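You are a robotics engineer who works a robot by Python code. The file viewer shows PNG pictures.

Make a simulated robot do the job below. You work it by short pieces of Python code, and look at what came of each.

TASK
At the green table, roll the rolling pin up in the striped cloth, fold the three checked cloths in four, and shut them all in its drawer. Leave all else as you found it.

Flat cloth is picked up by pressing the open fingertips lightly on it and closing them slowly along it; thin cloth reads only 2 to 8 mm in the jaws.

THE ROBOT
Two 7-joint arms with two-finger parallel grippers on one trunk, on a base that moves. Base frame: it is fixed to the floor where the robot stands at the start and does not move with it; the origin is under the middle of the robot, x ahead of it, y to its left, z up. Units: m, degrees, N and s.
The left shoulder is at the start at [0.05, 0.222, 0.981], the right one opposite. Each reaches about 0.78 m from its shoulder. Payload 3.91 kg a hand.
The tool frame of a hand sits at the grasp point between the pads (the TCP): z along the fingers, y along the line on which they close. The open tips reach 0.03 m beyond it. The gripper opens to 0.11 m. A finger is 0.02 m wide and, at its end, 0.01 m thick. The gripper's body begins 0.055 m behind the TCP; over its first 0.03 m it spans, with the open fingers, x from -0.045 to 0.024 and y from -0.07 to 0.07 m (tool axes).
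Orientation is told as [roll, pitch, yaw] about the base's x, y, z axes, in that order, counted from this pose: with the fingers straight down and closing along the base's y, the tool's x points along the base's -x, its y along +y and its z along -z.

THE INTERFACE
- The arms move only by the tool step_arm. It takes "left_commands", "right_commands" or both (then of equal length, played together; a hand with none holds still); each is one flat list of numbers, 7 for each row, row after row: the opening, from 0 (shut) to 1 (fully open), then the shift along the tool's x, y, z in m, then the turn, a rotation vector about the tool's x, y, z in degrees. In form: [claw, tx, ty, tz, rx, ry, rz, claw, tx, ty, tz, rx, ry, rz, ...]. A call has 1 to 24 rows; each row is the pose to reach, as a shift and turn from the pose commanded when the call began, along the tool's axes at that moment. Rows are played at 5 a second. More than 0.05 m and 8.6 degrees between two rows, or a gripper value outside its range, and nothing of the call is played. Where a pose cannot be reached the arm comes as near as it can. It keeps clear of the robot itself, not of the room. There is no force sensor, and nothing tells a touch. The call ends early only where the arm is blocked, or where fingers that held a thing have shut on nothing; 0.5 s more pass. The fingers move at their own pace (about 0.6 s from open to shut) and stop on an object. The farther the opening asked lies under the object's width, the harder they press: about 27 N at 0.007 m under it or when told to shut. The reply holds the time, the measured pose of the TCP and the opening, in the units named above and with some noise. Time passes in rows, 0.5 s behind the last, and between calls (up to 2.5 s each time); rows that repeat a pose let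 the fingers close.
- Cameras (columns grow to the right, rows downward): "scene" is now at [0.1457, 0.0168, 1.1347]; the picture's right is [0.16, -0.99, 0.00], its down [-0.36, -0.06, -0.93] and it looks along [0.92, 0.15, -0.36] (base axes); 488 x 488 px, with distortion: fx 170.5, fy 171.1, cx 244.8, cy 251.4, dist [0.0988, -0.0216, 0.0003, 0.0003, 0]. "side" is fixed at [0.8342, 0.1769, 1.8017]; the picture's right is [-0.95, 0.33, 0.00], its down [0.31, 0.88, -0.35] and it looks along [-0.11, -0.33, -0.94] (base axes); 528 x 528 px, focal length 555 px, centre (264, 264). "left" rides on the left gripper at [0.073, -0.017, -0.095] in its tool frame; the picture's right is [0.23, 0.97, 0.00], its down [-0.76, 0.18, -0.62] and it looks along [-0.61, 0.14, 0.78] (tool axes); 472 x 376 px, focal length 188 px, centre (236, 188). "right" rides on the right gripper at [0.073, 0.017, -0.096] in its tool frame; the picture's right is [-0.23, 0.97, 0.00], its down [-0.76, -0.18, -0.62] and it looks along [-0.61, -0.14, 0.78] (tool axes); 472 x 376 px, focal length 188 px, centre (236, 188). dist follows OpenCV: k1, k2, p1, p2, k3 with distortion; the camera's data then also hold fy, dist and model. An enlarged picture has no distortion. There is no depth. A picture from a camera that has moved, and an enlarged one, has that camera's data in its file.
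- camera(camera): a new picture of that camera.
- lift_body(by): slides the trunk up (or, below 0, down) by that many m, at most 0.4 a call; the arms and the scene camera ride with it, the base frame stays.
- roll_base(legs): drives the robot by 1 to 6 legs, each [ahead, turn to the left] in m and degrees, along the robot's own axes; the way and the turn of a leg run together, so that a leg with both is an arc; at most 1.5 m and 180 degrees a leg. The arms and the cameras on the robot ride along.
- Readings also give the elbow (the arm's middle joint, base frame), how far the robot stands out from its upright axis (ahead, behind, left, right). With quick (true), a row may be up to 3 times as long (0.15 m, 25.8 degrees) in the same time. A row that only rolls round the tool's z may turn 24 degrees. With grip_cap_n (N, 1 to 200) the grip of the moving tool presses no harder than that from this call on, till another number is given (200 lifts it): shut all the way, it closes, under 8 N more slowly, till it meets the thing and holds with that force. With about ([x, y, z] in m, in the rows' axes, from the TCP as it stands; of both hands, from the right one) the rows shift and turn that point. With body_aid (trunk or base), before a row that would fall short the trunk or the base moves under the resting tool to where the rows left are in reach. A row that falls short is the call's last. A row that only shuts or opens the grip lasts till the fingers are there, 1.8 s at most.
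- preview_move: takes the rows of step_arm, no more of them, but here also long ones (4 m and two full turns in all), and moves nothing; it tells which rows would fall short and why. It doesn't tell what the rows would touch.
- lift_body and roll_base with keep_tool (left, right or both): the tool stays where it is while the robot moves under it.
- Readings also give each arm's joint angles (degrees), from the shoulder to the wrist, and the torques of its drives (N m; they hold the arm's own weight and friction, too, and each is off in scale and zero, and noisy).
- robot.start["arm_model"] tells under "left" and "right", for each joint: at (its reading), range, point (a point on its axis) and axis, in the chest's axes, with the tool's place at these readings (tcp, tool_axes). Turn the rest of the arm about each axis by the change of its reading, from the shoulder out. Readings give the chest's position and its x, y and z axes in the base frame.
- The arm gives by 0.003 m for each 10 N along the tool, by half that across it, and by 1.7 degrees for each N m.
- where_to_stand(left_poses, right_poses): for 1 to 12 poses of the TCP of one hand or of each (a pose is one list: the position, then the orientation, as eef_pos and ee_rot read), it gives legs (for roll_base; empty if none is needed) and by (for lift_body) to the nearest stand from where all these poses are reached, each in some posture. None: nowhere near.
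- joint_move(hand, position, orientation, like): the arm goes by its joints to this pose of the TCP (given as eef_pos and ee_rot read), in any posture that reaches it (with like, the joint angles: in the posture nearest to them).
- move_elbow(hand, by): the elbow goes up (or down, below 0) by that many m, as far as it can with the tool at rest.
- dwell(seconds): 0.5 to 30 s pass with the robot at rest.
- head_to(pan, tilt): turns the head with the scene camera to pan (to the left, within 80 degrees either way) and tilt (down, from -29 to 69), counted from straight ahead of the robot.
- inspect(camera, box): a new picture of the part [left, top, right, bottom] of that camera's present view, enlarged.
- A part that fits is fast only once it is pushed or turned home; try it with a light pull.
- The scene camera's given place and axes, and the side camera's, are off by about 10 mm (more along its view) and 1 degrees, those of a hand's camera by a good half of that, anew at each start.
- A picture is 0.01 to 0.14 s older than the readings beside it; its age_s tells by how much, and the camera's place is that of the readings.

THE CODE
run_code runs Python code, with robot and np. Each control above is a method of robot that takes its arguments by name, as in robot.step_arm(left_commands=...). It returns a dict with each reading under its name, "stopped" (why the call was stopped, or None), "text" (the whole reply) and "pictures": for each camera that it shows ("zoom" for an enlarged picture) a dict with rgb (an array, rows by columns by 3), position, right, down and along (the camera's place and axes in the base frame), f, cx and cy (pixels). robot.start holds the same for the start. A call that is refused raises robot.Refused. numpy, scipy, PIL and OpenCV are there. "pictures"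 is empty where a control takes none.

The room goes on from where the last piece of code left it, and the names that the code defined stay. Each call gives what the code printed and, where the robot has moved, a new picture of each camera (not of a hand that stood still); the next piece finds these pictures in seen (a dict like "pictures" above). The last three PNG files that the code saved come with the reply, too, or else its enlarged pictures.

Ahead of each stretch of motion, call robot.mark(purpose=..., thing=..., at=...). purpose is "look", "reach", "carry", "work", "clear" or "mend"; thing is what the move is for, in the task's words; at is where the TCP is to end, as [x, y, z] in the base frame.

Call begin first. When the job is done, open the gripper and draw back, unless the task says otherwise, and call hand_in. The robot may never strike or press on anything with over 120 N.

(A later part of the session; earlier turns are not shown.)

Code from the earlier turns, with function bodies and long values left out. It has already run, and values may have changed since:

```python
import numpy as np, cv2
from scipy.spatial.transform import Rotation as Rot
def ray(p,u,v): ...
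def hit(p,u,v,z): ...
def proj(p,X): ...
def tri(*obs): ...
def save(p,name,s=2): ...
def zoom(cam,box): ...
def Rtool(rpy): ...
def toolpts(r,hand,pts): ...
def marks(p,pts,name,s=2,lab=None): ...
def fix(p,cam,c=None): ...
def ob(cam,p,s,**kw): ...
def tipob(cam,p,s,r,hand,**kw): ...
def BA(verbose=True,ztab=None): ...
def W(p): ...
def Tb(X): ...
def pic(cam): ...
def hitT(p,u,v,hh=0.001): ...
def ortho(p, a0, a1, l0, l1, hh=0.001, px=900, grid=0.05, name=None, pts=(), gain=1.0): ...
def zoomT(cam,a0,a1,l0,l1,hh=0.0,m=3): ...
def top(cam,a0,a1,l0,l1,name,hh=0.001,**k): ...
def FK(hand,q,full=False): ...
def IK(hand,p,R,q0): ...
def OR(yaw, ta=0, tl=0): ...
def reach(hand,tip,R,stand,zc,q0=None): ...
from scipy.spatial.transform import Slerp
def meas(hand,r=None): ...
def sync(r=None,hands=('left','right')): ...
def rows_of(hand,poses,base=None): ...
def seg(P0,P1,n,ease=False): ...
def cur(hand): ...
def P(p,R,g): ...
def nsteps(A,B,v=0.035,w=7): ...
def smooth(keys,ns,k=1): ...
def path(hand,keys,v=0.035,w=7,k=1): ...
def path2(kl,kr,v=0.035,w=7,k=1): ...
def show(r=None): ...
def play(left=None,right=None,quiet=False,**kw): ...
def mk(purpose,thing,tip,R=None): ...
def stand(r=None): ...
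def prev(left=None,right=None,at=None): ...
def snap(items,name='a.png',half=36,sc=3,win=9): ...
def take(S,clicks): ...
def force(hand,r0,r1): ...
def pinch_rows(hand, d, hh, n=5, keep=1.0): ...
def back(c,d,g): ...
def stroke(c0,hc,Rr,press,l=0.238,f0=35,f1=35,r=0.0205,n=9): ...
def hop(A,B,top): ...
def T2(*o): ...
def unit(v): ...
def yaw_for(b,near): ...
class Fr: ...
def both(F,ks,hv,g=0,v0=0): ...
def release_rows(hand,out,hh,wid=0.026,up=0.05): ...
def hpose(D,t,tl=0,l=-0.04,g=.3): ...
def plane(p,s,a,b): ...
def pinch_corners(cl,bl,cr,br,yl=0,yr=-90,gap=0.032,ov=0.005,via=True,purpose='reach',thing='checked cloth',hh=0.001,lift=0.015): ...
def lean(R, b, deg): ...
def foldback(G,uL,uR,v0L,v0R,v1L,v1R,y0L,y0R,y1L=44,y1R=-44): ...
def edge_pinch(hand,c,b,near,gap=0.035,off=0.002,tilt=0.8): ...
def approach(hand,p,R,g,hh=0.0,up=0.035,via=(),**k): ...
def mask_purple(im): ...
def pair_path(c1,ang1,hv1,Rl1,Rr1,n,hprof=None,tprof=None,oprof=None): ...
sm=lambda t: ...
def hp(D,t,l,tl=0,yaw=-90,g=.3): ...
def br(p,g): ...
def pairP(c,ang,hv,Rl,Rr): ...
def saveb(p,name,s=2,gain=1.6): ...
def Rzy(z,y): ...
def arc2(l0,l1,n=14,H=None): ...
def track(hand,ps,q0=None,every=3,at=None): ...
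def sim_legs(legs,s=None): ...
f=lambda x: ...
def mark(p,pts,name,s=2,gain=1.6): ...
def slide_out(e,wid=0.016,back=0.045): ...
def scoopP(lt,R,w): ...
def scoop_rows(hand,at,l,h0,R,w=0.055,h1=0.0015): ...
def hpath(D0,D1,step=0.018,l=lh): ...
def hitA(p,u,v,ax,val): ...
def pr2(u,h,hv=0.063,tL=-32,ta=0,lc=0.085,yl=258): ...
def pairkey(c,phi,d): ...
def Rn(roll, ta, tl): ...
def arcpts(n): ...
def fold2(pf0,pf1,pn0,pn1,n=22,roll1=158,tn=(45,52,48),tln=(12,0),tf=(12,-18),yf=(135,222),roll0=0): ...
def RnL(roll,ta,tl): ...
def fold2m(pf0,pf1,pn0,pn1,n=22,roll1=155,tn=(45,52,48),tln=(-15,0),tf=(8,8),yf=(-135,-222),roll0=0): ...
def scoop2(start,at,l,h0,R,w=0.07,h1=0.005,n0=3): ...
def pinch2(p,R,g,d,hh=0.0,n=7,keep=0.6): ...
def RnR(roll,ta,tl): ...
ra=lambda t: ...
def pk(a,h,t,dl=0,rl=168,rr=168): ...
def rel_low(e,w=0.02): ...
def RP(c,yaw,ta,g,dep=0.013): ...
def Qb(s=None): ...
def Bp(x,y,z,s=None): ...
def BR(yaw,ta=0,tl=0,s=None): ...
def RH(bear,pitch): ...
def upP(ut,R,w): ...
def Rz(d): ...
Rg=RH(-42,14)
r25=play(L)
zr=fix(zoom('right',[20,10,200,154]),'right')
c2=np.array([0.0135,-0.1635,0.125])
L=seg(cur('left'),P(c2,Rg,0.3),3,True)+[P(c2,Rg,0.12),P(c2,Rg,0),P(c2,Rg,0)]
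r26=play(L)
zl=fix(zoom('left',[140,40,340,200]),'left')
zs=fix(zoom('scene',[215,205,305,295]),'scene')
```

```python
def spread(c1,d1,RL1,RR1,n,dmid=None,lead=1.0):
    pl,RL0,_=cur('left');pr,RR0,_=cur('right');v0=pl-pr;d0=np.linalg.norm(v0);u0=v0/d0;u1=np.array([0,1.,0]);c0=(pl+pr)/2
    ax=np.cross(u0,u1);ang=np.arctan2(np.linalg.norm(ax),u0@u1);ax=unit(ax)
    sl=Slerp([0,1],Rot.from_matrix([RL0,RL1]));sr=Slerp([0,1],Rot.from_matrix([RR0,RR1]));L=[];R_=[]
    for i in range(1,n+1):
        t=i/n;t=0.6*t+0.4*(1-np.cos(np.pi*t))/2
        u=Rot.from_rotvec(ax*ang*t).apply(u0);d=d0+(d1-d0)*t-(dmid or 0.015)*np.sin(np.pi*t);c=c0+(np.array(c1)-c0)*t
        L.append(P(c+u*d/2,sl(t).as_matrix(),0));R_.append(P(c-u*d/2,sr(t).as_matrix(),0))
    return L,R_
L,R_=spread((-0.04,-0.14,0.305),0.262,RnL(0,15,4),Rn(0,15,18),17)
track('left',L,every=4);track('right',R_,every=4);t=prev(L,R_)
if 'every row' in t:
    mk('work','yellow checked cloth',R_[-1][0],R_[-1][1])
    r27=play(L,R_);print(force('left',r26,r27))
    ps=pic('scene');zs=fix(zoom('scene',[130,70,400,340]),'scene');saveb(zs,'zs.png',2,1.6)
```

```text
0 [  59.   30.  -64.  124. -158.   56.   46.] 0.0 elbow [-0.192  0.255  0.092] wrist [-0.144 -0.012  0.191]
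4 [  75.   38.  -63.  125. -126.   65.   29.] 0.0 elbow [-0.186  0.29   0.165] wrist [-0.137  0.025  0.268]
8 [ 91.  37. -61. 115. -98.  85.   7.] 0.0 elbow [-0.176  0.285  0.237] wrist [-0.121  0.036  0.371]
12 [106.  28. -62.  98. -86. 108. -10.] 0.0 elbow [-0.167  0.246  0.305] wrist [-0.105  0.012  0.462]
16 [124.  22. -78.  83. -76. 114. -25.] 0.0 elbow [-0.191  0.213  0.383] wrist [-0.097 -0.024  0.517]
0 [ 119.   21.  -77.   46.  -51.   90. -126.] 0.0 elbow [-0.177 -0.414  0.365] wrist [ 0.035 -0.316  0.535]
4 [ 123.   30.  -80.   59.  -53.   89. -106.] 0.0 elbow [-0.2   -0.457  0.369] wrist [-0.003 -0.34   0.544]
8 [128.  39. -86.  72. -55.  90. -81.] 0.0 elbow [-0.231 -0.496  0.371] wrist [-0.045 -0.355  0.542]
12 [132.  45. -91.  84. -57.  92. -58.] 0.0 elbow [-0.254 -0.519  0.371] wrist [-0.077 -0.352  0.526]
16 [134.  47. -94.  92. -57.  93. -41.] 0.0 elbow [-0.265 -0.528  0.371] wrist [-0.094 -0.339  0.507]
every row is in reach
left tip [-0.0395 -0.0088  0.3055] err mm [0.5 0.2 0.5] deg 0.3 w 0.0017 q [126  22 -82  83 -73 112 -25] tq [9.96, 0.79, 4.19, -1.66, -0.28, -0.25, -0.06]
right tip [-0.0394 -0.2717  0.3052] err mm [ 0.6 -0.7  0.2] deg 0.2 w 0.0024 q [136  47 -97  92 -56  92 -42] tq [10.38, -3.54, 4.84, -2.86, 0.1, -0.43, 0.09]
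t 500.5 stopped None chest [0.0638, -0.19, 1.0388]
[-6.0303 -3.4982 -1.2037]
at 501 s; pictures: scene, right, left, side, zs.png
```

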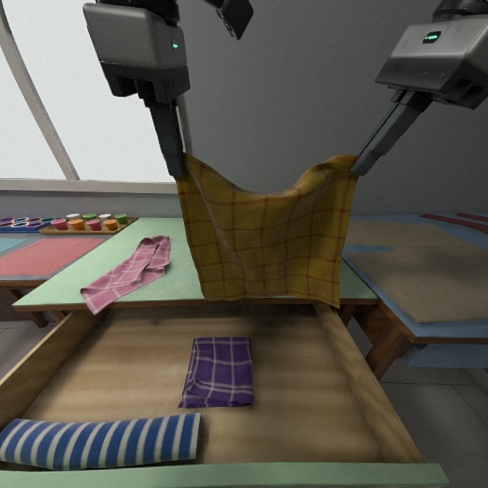

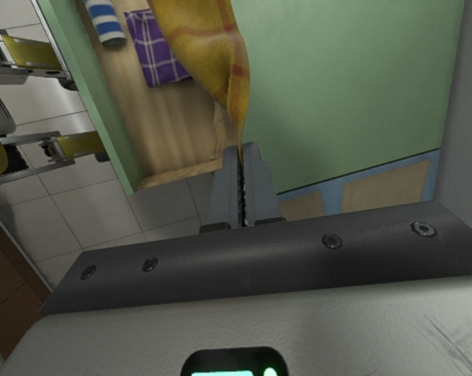

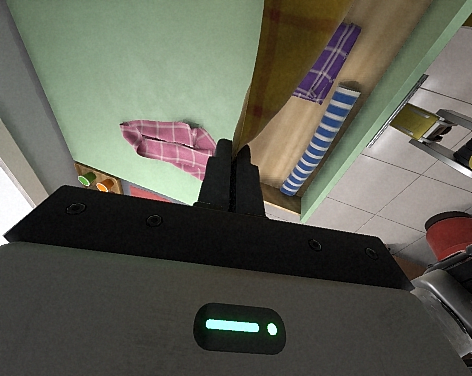

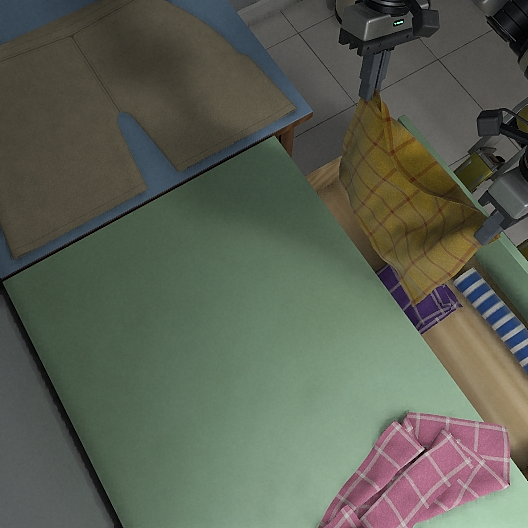

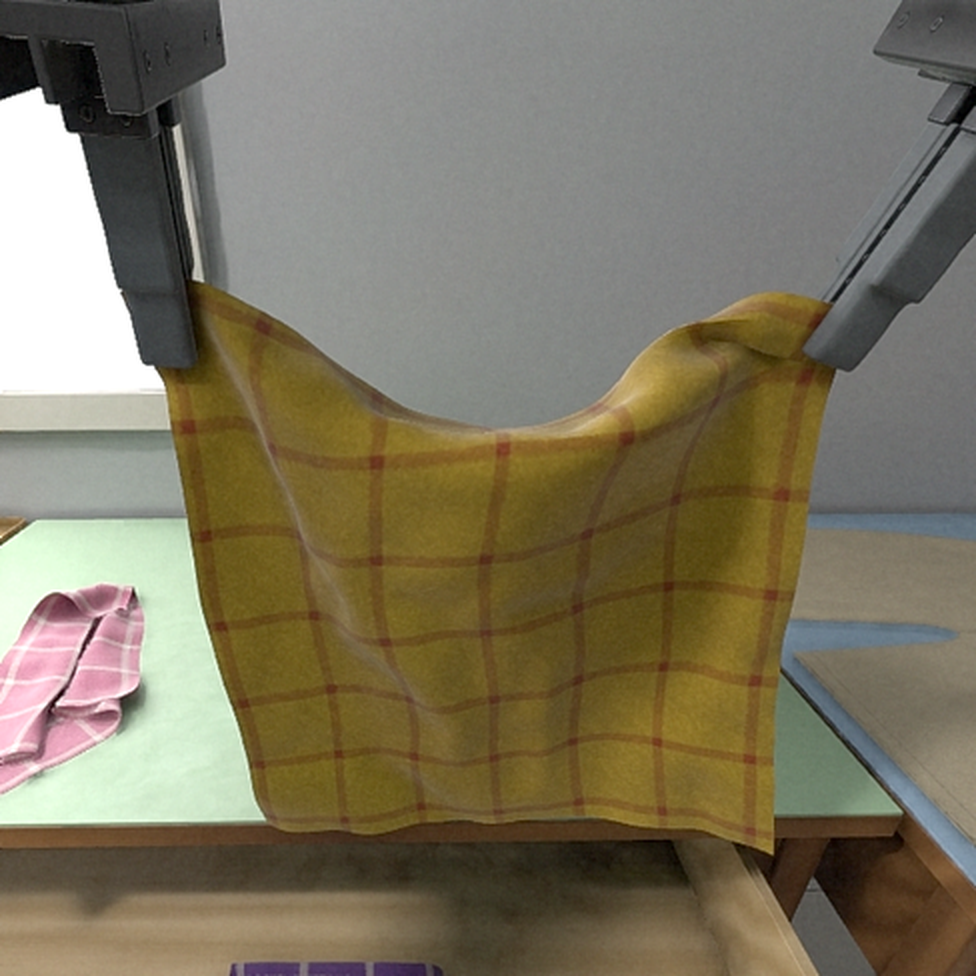

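```python
def tk(a,h,t,lc,hv,dL=(0,0),dR=(0,0),tlL=4,tlR=18):
    return P((a+dL[0],lc+hv,h+dL[1]),RnL(0,t,tlL),0),P((a+dR[0],lc-hv,h+dR[1]),Rn(0,t,tlR),0)
lc=-0.07;hv=0.147
ks=[(-0.055,0.29,15,-0.10,0.143,0.0),(-0.05,0.265,15,-0.075,hv,0.0),(-0.025,0.25,15,lc,hv,0.1),(0.01,0.238,16,lc,hv,0.2),(0.07,0.20,19,lc,hv,0.45),(0.145,0.14,25,lc,hv,0.75),(0.175,0.118,29,lc,hv,0.9),(0.205,0.10,33,lc,hv,1)]
def offs(w,d): return (d*w,d*np.sqrt(1-w*w)*(1-0.3*w))
K=[tk(a,h,t,l_,v_,offs(w,0.013),offs(w,-0.010)) for a,h,t,l_,v_,w in ks]
L,R_=path2([k[0] for k in K],[k[1] for k in K],v=0.026)
print(len(L));track('left',L,every=6);track('right',R_,every=6);t=prev(L,R_)
if 'every row' in t:
    mk('work','yellow checked cloth',R_[-1][0],R_[-1][1])
    r28=play(L,R_)
    zs=zoomT('scene',-0.05,0.22,-0.26,0.12);saveb(zs,'zs.png',2,1.5)
    zd=top('side',-0.08,0.26,-0.28,0.14,'td.png',grid=0.02,gain=1.3)
```

```text
20
0 [126.  25. -81.  86. -73. 112. -26.] 0.0 elbow [-0.203  0.231  0.388] wrist [-0.102 -0.007  0.516]
6 [121.  37. -83.  93. -78. 109. -32.] 0.0 elbow [-0.214  0.285  0.353] wrist [-0.079  0.061  0.475]
12 [112.  31. -89.  78. -92.  94. -44.] 0.0 elbow [-0.178  0.257  0.319] wrist [0.019 0.062 0.4  ]
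18 [ 101.   24.  -94.   62. -104.   73.  -48.] 0.0 elbow [-0.149  0.222  0.272] wrist [0.089 0.062 0.299]
19 [  99.   22.  -95.   59. -106.   70.  -49.] 0.0 elbow [-0.145  0.215  0.264] wrist [0.098 0.062 0.284]
0 [136.  47. -97.  95. -56.  90. -39.] 0.0 elbow [-0.268 -0.528  0.375] wrist [-0.099 -0.33   0.499]
6 [ 130.   43. -100.   99.  -61.   80.  -35.] 0.0 elbow [-0.243 -0.511  0.367] wrist [-0.079 -0.286  0.443]
12 [ 119.   36. -104.   84.  -70.   69.  -46.] 0.0 elbow [-0.198 -0.482  0.338] wrist [ 0.01  -0.285  0.374]
18 [ 107.   29. -107.   71.  -78.   52.  -54.] 0.0 elbow [-0.163 -0.452  0.294] wrist [ 0.073 -0.285  0.287]
19 [ 105.   28. -107.   68.  -79.   50.  -56.] 0.0 elbow [-0.158 -0.446  0.287] wrist [ 0.081 -0.285  0.275]
every row is in reach
left tip [0.2179 0.0775 0.0998] err mm [-0.1  0.5 -0.2] deg 0.3 w 0.0017 q [ 105   21 -107   58  -96   64  -48] tq [15.21, -1.04, 4.66, -1.74, -0.27, -0.54, -0.1]
right tip [ 0.1958 -0.2169  0.1   ] err mm [0.8 0.1 0. ] deg 0.3 w 0.0024 q [ 105   28 -107   68  -80   50  -55] tq [16.98, -0.27, 5.58, -1.67, -0.09, -0.66, 0.11]
t 507.7 stopped None chest [0.0637, -0.1901, 1.039]
at 508 s; pictures: scene, right, left, side, zs.png, td.png
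```

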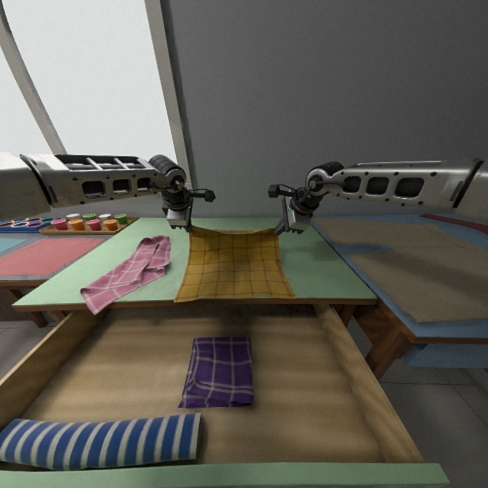

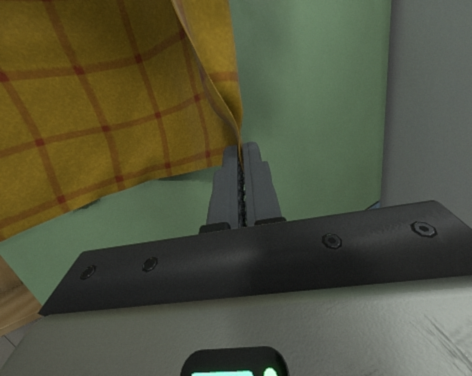

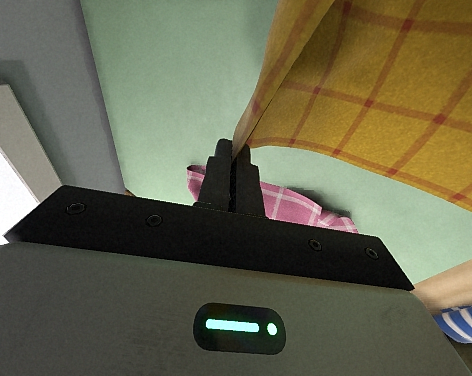

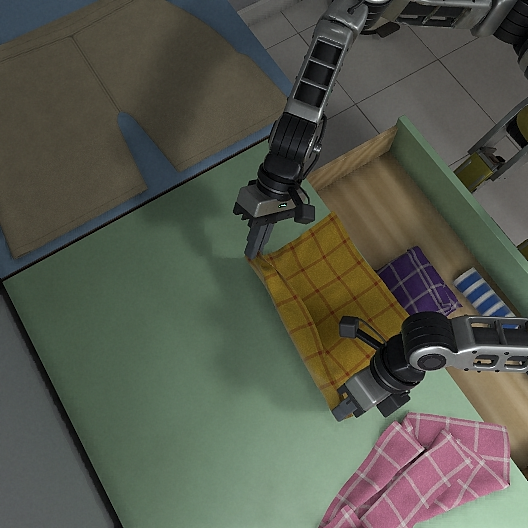

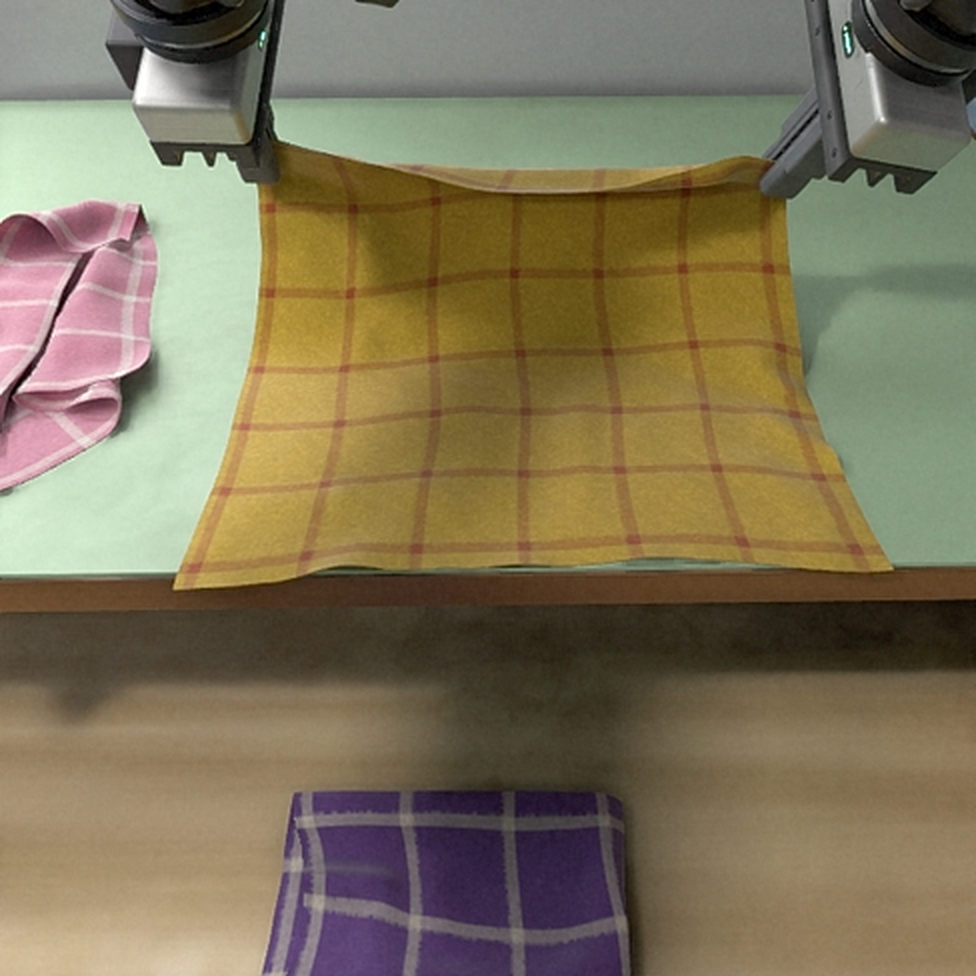

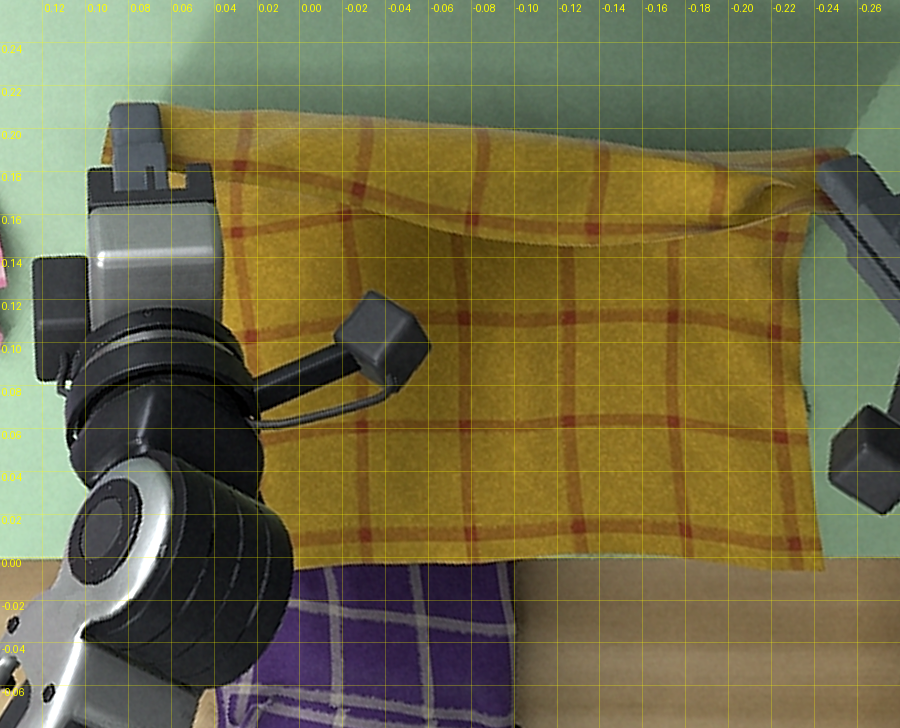

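```python
cl=hitT(zs,175/2,590/2,0.0);cr=hitT(zs,893/2,570/2,0.002);print(cl,cr)
FB=[(0.178,.112,34),(0.145,.114,35),(0.115,.10,37),(0.088,.076,39),(0.062,.053,41),(0.04,.035,42),(0.022,.021,43),(0.005,.0135,44)]
def fb(hem,depth,half):
    fold=hem+half;s=(half-depth)/0.127
    return [(fold+(a-0.129)*s,max(h*s,0.0135) if h>0.02 else h,t) for a,h,t in FB]
kL=fb(cl[0],0.027,0.161);kR=fb(cr[0],0.049,0.161);print(np.round(kL,3),np.round(kR,3))
l0,r0_=cur('left')[0][1],cur('right')[0][1];l1,r1_=cl[1]-0.013,cr[1]+0.015;print(l0,r0_,l1,r1_)
kl=[P((a,l0+(l1-l0)*min(1,(i+1)/6),h),RnL(0,t,4),0) for i,(a,h,t) in enumerate(kL)]
kr=[P((a,r0_+(r1_-r0_)*min(1,(i+1)/6),h),Rn(0,t,18),0) for i,(a,h,t) in enumerate(kR)]
L,R_=path2(kl,kr,v=0.024);print(len(L));t=prev(L,R_)
```

```text
[-0.0104  0.0717  0.    ] [-0.0047 -0.2452  0.002 ]
[[ 0.202  0.118 34.   ]
 [ 0.167  0.12  35.   ]
 [ 0.136  0.106 37.   ]
 [ 0.107  0.08  39.   ]
 [ 0.08   0.056 41.   ]
 [ 0.057  0.037 42.   ]
 [ 0.038  0.022 43.   ]
 [ 0.02   0.014 44.   ]] [[ 0.2    0.099 34.   ]
 [ 0.17   0.101 35.   ]
 [ 0.144  0.088 37.   ]
 [ 0.12   0.067 39.   ]
 [ 0.097  0.047 41.   ]
 [ 0.078  0.031 42.   ]
 [ 0.062  0.019 43.   ]
 [ 0.047  0.014 44.   ]]
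0.07699999999999999 -0.217 0.05873125375821378 -0.23017417358242825
15
every row is in reach
at 508 s; pictures: scene, side
```

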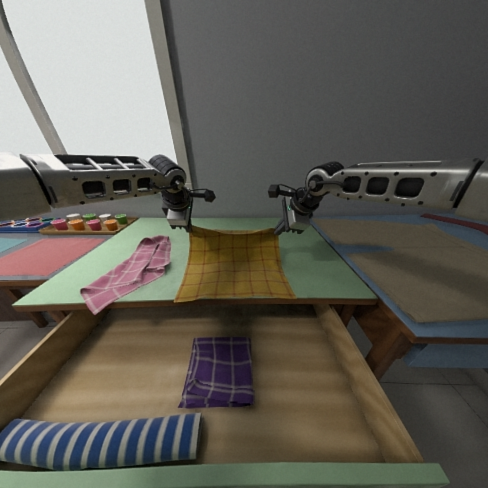

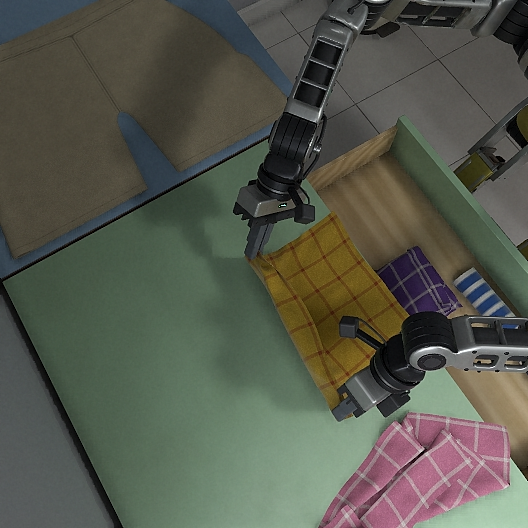

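```python
l1,r1_=0.0605,-0.2335
kl=[P((a,l0+(l1-l0)*min(1,(i+1)/6),h),RnL(0,t,4),0) for i,(a,h,t) in enumerate(kL)]
kr=[P((a,r0_+(r1_-r0_)*min(1,(i+1)/6),h),Rn(0,t,18),0) for i,(a,h,t) in enumerate(kR)]
L,R_=path2(kl,kr,v=0.026)
mk('work','yellow checked cloth',R_[-1][0],R_[-1][1])
r29=play(L,R_)
zs=zoomT('scene',-0.05,0.18,-0.26,0.1);saveb(zs,'zs.png',2,1.5)
zd=top('side',-0.08,0.2,-0.28,0.12,'td.png',grid=0.02,gain=1.3)
zr=fix(zoom('right',[110,20,370,228]),'right');saveb(zr,'zr.png',2,1.6)
```

```text
left tip [0.0201 0.0609 0.014 ] err mm [0.3 0.4 0.5] deg 0.2 w 0.0017 q [ 105   42 -118  125 -137   72    8] tq [10.19, -1.4, 5.01, -0.4, -0.52, 0.27, -0.09]
right tip [ 0.0472 -0.2341  0.0143] err mm [ 0.2 -0.6  0.8] deg 0.2 w 0.0024 q [ 102   52 -116  119 -136   43   -5] tq [11.9, -0.84, 5.97, -0.5, -0.31, -0.24, 0.03]
t 510.9 stopped None chest [0.0638, -0.1902, 1.0393]
at 511 s; pictures: scene, right, left, side, zs.png, td.png, zr.png
```

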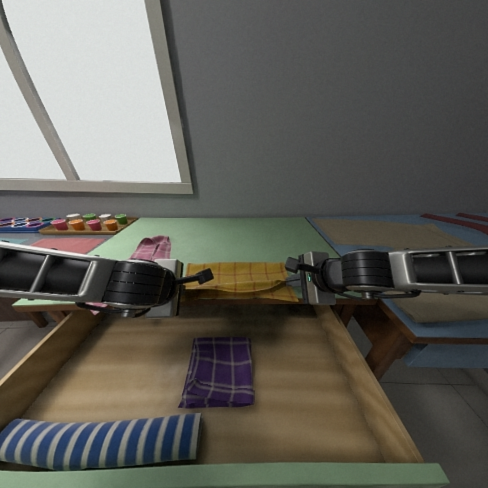

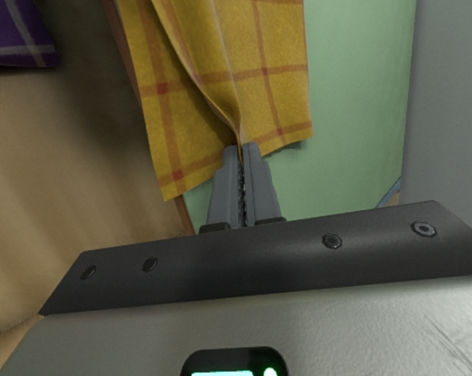

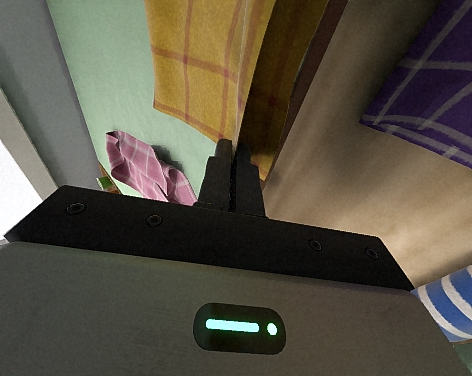

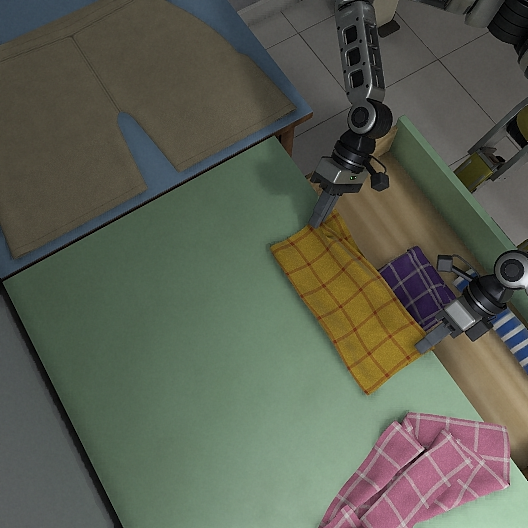

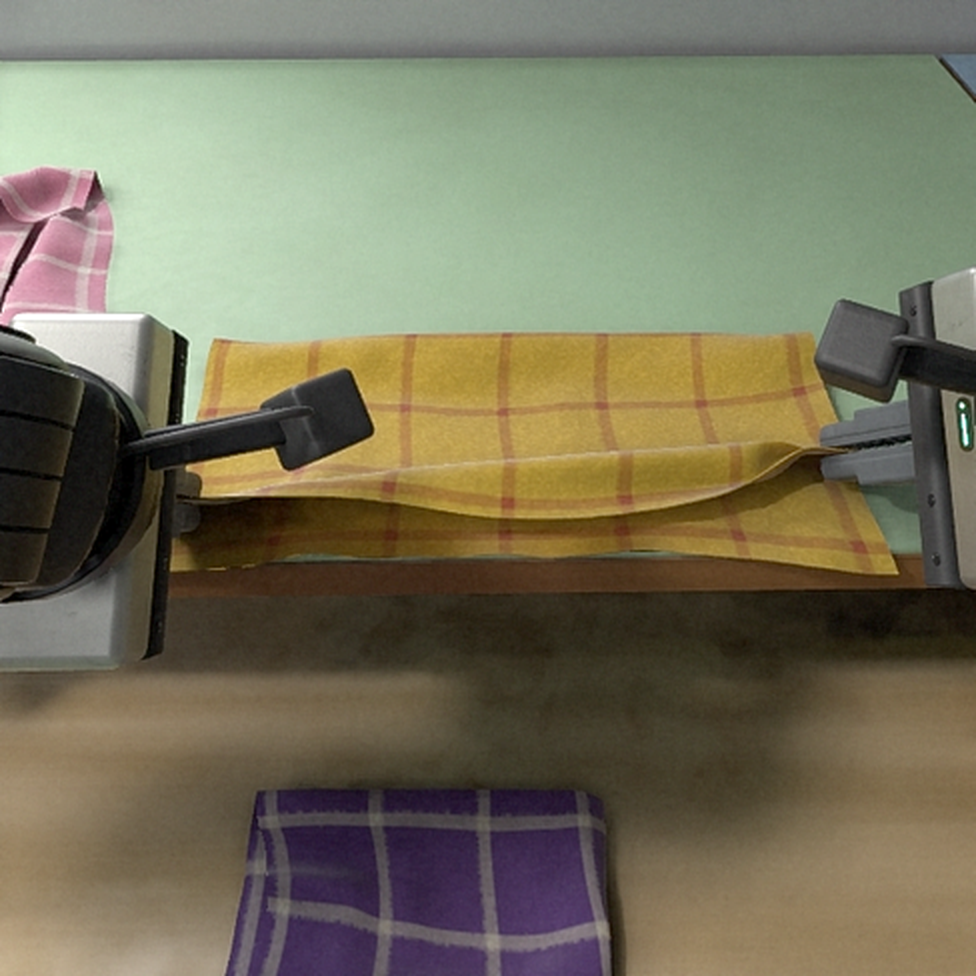

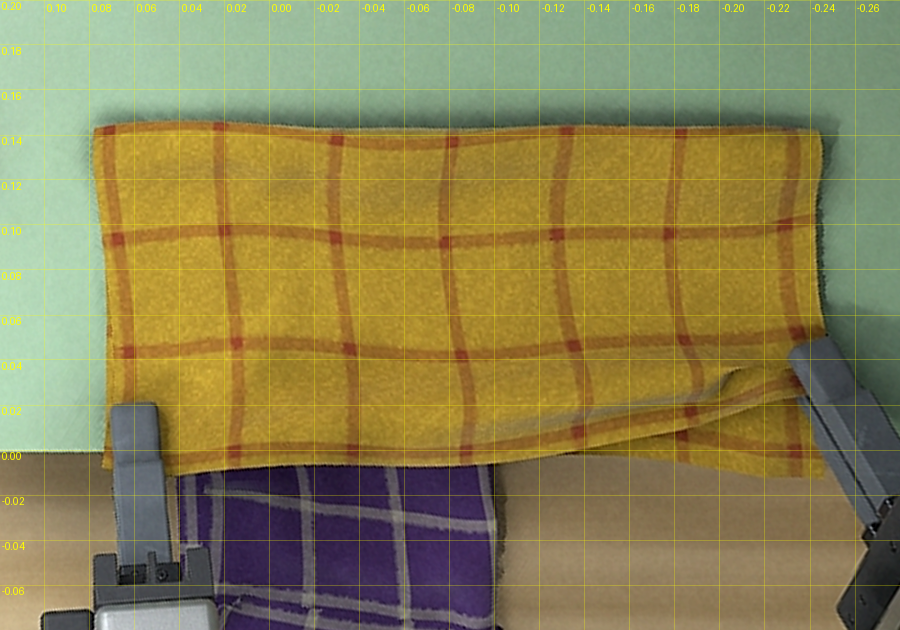

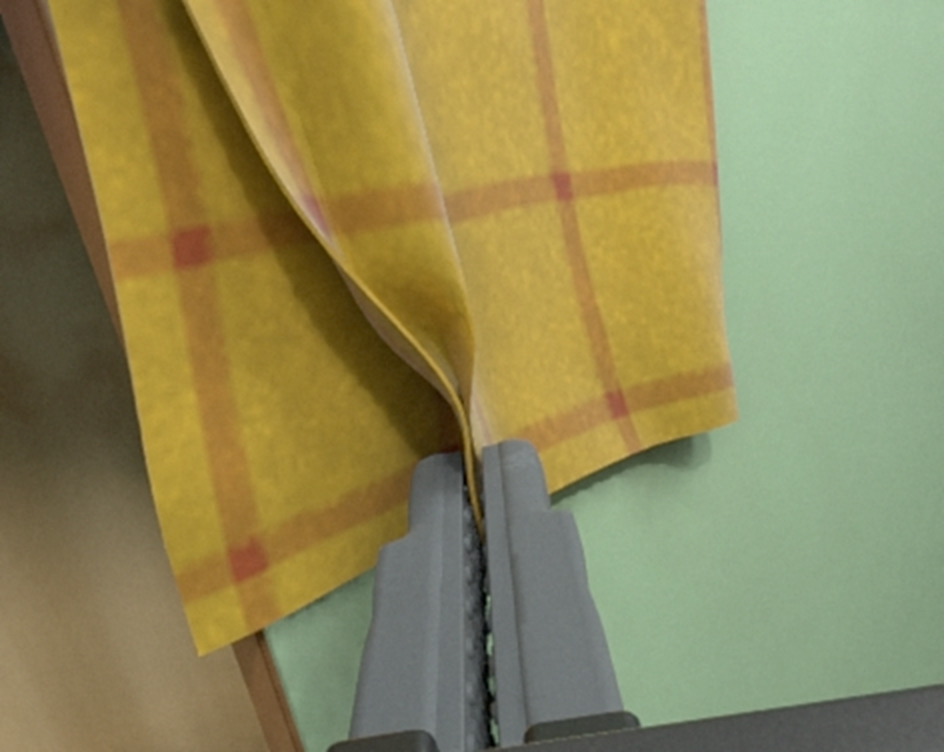

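```python
eL=cur('left');eR=cur('right')
L=[P(eL[0]+[0,0,-0.0045],eL[1],0),P(eL[0]+[-0.004,0,-0.0045],eL[1],0),P(eL[0]+[-0.008,0,-0.0045],eL[1],0),P(eL[0]+[-0.011,0,-0.0045],eL[1],0)]
R_=[P(eR[0]+[0,0,-0.0025],eR[1],0),P(eR[0]+[-0.004,0,-0.0025],eR[1],0),P(eR[0]+[-0.008,0,-0.0025],eR[1],0),P(eR[0]+[-0.012,0,-0.0025],eR[1],0)]
fL=P(L[-1][0]+[0,0,0.004],eL[1],0);fR=P(R_[-1][0]+[0,0,0.003],eR[1],0)
L+=slide_out(fL,wid=0.018,back=0.045)
so=slide_out(fR,wid=0.022,back=0.045);q_=so[2][0]
R_+=so[:3]+[P(q_+[-0.014,0,0.003],eR[1],0.2),P(q_+[-0.032,0,0.008],eR[1],0.2),P(q_+[-0.055,0,0.018],eR[1],0.2)]
t=prev(L,R_)
r30=play(L,R_)
zs=zoomT('scene',-0.05,0.18,-0.26,0.1);saveb(zs,'zs.png',2,1.5)
zd=top('side',-0.08,0.2,-0.28,0.12,'td.png',grid=0.02,gain=1.3)
zr=fix(zoom('right',[110,20,370,228]),'right');saveb(zr,'zr.png',2,1.6)
```

```text
every row is in reach
left tip [-0.0163  0.058   0.0512] err mm [0.4 0.6 0.4] deg 0.3 w 0.0177 q [ 111   44 -115  134 -131   78    9] tq [9.02, -2.25, 4.41, -0.91, -0.57, 0.05, -0.11]
right tip [-0.0125 -0.2342  0.0393] err mm [ 0.4 -0.7  0.3] deg 0.3 w 0.0224 q [ 106   58 -115  134 -138   51   -1] tq [10.19, -1.62, 5.4, -0.44, -0.36, -0.25, 0.05]
t 513.6 stopped None chest [0.064, -0.1901, 1.0389]
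at 514 s; pictures: scene, right, left, side, zs.png, td.png, zr.png
```

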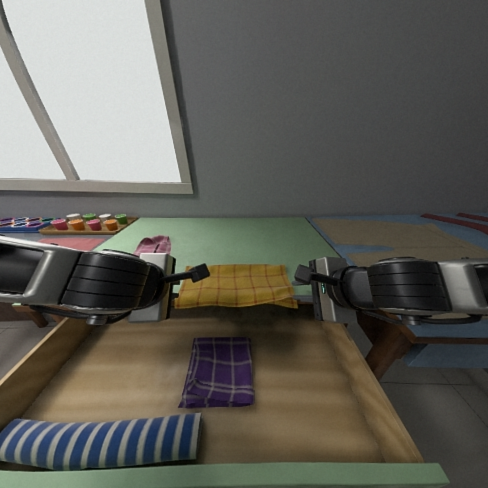

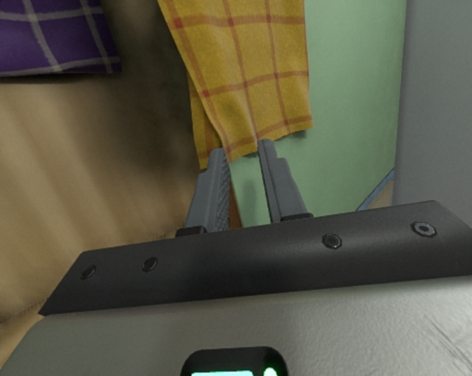

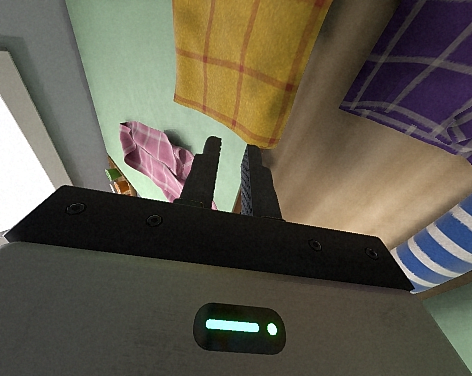

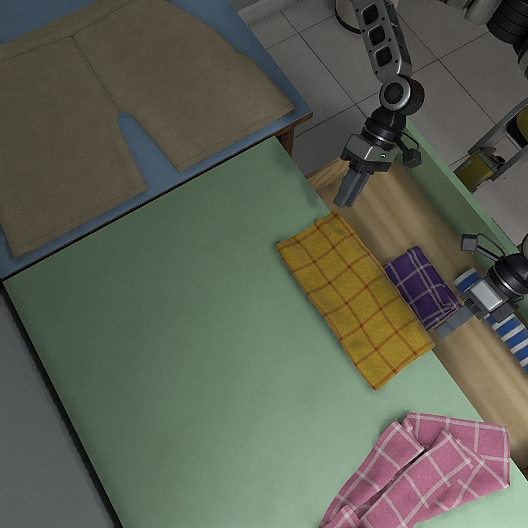

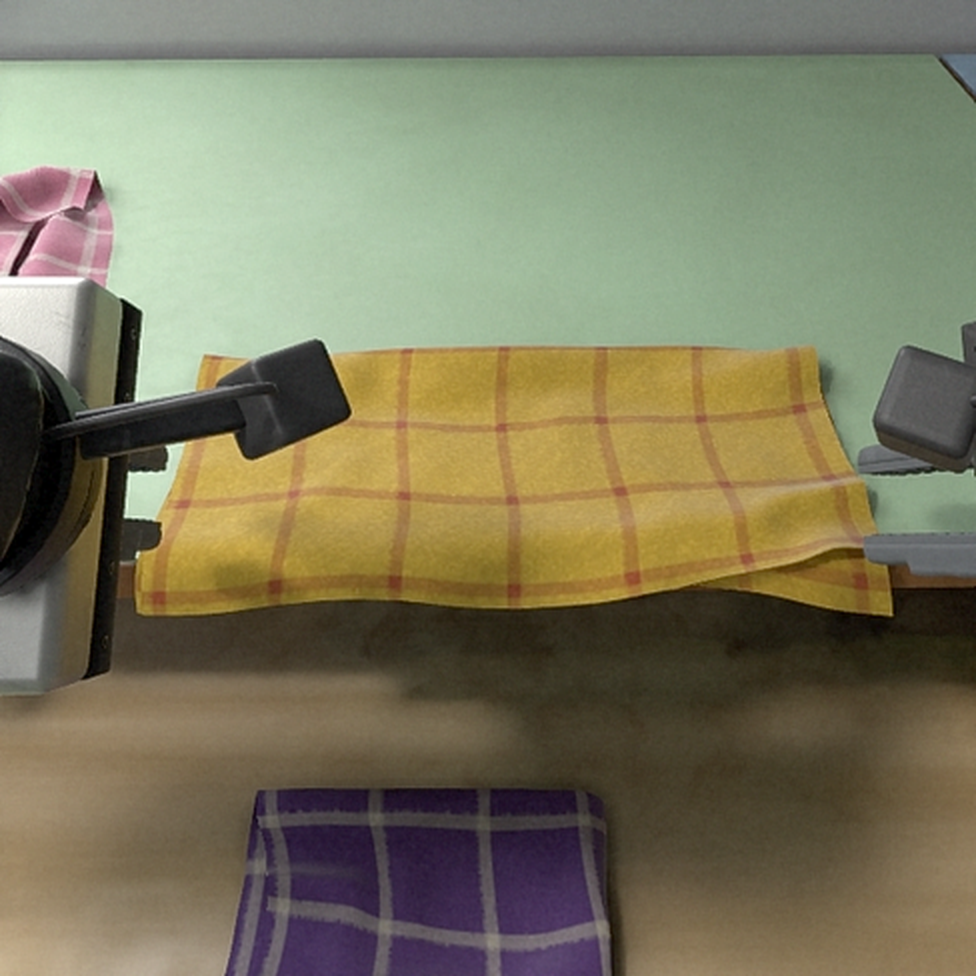

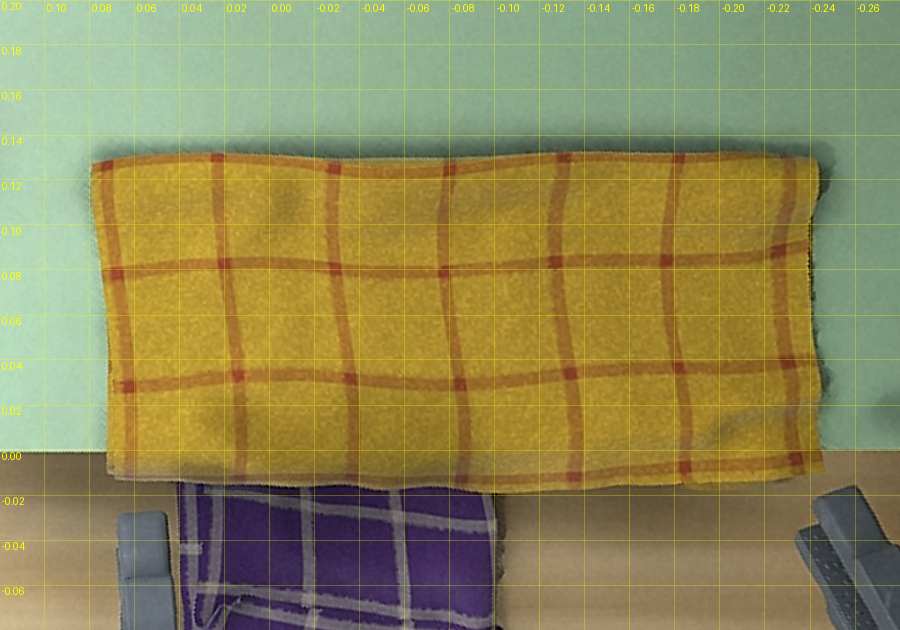

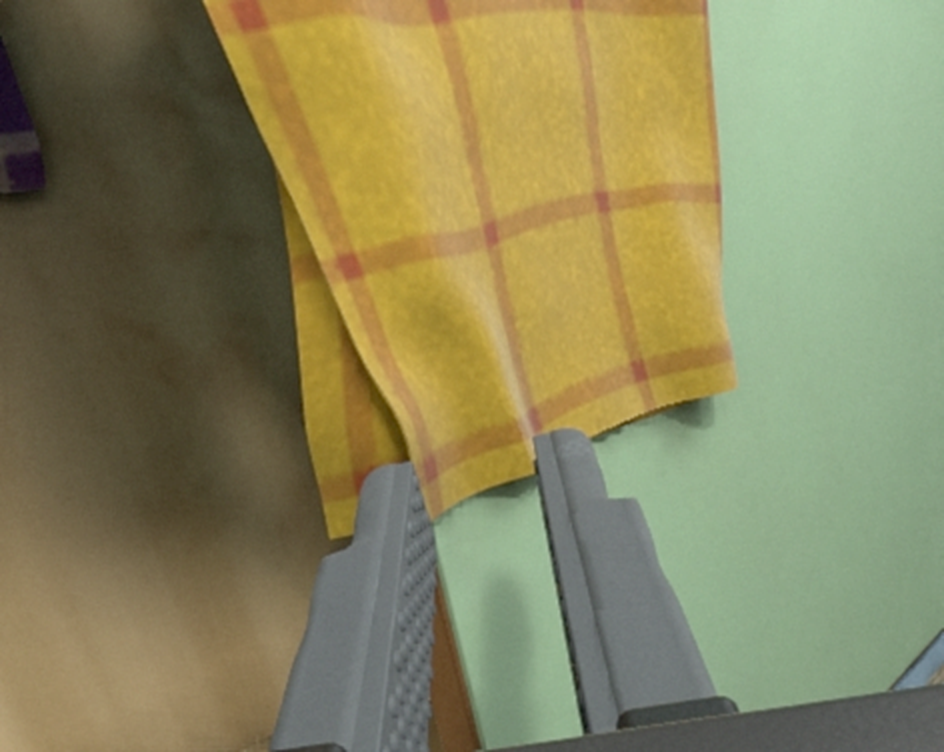

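```python
pp,Rp,gp,b=edge_pinch('left',(0.128,0.078),(-1,-1),135,gap=0.034)
R0=Rn(0,45,14)
e=scoopP((-0.036,0.057,-0.04),R0,0.078)
L,R_=path2([P((0.04,0.06,0.075),OR(105,26),gp),P(pp+[-0.005,0,0.055],OR(130,5),gp),P(pp+[0,0,0.03],Rp,gp)],
           [P((-0.04,-0.14,0.03),Rn(0,44,16),0.45),scoopP((-0.065,0.01,-0.02),R0,0.078),e])
print(len(L));track('left',L+[P(pp,Rp,gp)],every=4);track('right',R_,every=4);t=prev(L,R_)
if 'every row' in t:
    mk('reach','yellow checked cloth',pp,Rp)
    r31=play(L,R_)
    pl=pic('left');mark(pl,[pp+b*0.017,pp-b*0.017,(0.128,0.078,0.003)],'l.png',2,1.3)
    zr=fix(zoom('right',[140,70,340,230]),'right');saveb(zr,'zr.png',2,1.6)
```

```text
11
0 [ 112.   44. -112.  128. -123.   75.    5.] 0.0 elbow [-0.212  0.316  0.297] wrist [-0.142  0.045  0.227]
4 [ 109.   39. -105.  100.  -95.   74.   -8.] 0.0 elbow [-0.194  0.294  0.297] wrist [-0.027  0.059  0.275]
8 [ 102.   24. -103.   63.  -80.   84.  -13.] 0.0 elbow [-0.151  0.226  0.276] wrist [0.09  0.067 0.272]
11 [  96.   19. -103.   51.  -78.   85.  -14.] 0.0 elbow [-0.137  0.199  0.244] wrist [0.12 0.07 0.22]
0 [ 104.   52. -113.  135. -139.   56.    4.] 0.0 elbow [-0.229 -0.548  0.261] wrist [-0.165 -0.276  0.188]
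4 [  99.   28. -108.  130. -141.   72.   20.] 0.0 elbow [-0.152 -0.444  0.257] wrist [-0.187 -0.169  0.177]
8 [  94.    2. -106.  109. -139.   77.   24.] 0.0 elbow [-0.125 -0.316  0.237] wrist [-0.185 -0.045  0.157]
10 [  91.   -6. -106.   94. -139.   72.   20.] 0.0 elbow [-0.129 -0.272  0.22 ] wrist [-0.159  0.004  0.138]
every row is in reach
left tip [0.117  0.0673 0.0301] err mm [-0.4 -0.1  0.1] deg 0.3 w 0.0337 q [  99   18 -104   50  -75   87  -15] tq [15.41, 0.28, 3.51, -0.94, -0.08, -0.22, -0.04]
right tip [-0.0082  0.0567 -0.0125] err mm [ 0.3 -0.3 -0.1] deg 0.4 w 0.0785 q [  91   -6 -107   94 -139   72   20] tq [12.34, 0.35, 5.54, -0.3, -0.65, 0.02, 0.12]
t 516.5 stopped None chest [0.0638, -0.1903, 1.0407]
at 516 s; pictures: scene, right, left, side, l.png, zr.png
```

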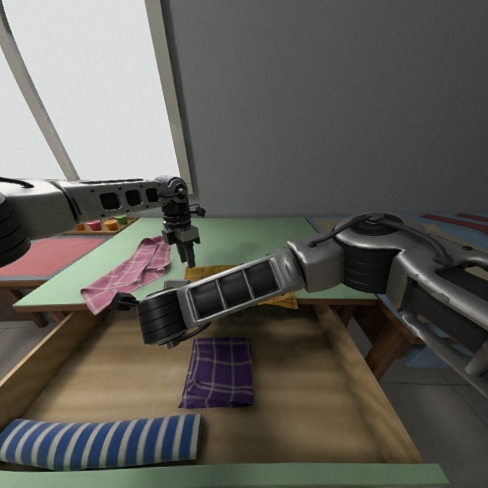

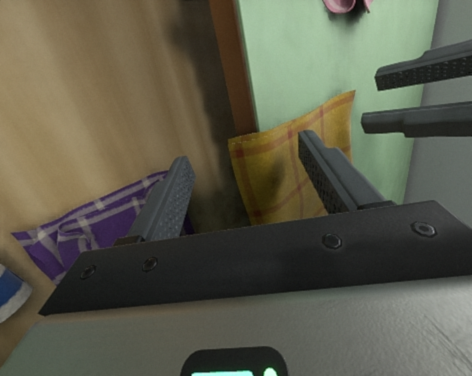

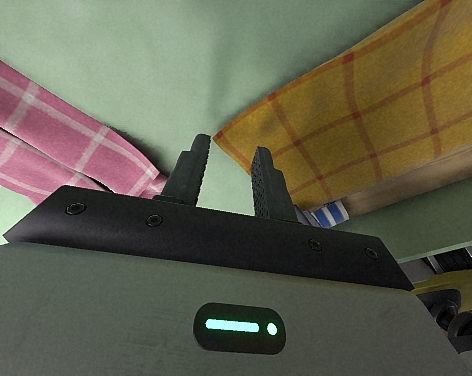

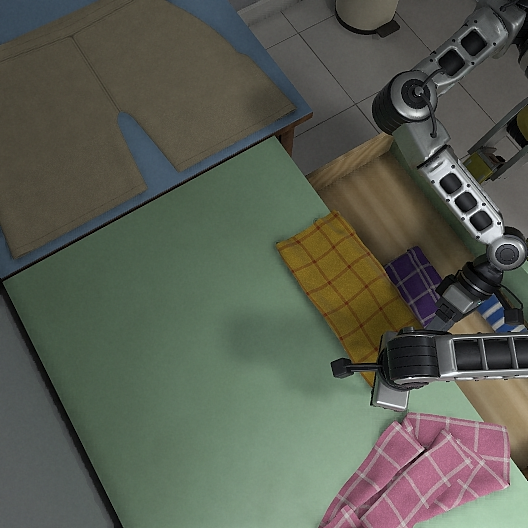

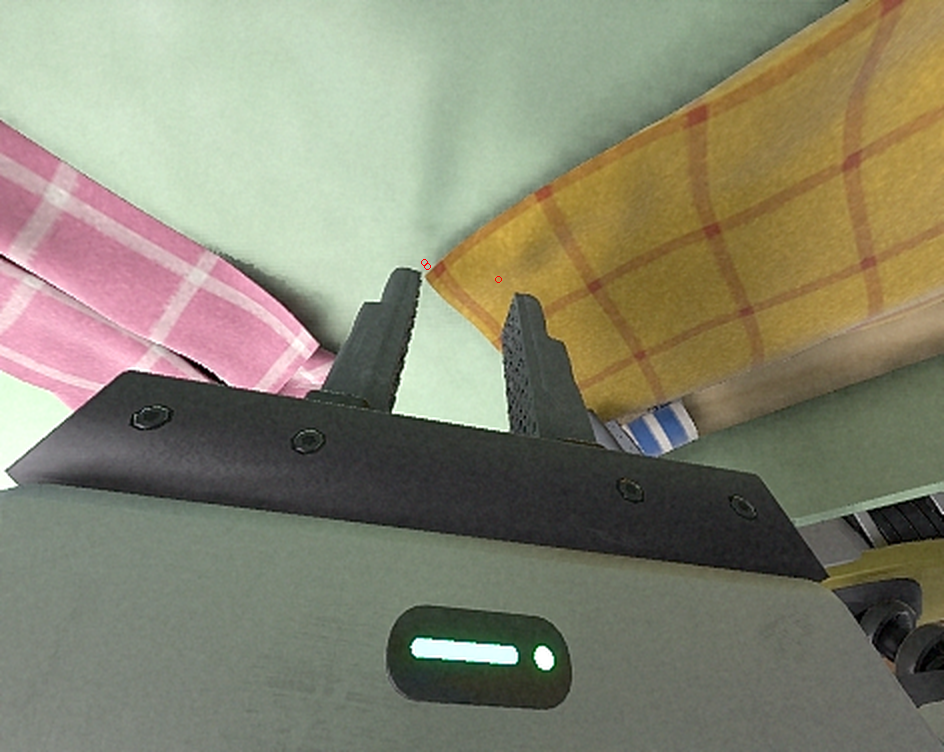

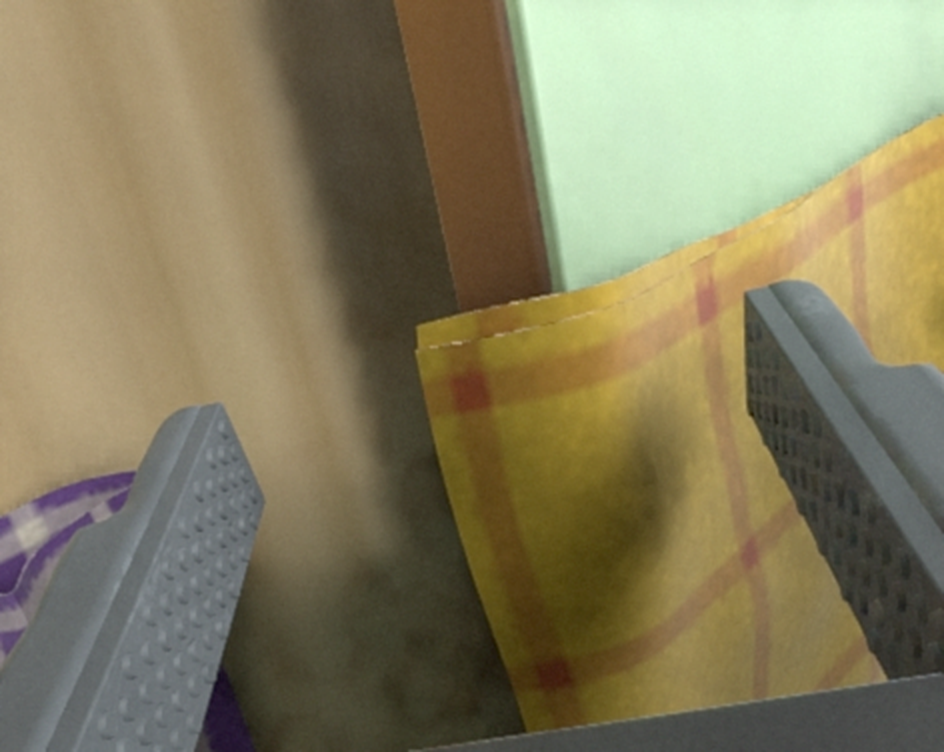

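```python
print(hitT(pl,427/2,276/2,0.003),hitA(zr,417/2,349/2,0,-0.016))
pp=pp+[-0.001,0.002,0]
m=scoopP((-0.024,0.057,-0.04),R0,0.078)
R_=[m]+scoop2(m,-0.008,0.057,-0.036,R0,w=0.076,h1=0.008,n0=2)
L=seg(cur('left'),P(pp,Rp,gp),4,True);L+=pinch2(pp,Rp,gp,b)
r32=play(L,R_)
print(force('right',r31,r32),force('left',r31,r32))
zl=fix(zoom('left',[150,70,330,210]),'left');saveb(zl,'zl.png',2,1.5)
zr=fix(zoom('right',[160,70,340,214]),'right');saveb(zr,'zr.png',2,1.6)
zd=top('side',-0.08,0.2,-0.28,0.12,'td.png',grid=0.02,gain=1.3)
```

```text
[0.1245 0.0808 0.003 ] [-0.016   0.0682 -0.0157]
left tip [0.1104 0.064  0.0039] err mm [0.4 0.9 3.9] deg 0.5 w 0.0031 q [  97   20 -105   54  -77   84  -12] tq [11.58, -0.18, 2.41, -0.56, -0.01, -0.52, -0.04]
right tip [-0.0053  0.0558  0.0102] err mm [ 1.7 -1.2  1.2] deg 0.6 w 0.0024 q [  93   -6 -105   95 -137   73   19] tq [11.55, -1.36, 5.22, 0.8, -0.04, -0.08, 0.13]
t 519.1 stopped None chest [0.0634, -0.1904, 1.0407]
[ 3.0895 -0.4563  0.8736] [-1.2656  1.1218  7.4216]
at 519 s; pictures: scene, right, left, side, zl.png, zr.png, td.png
```

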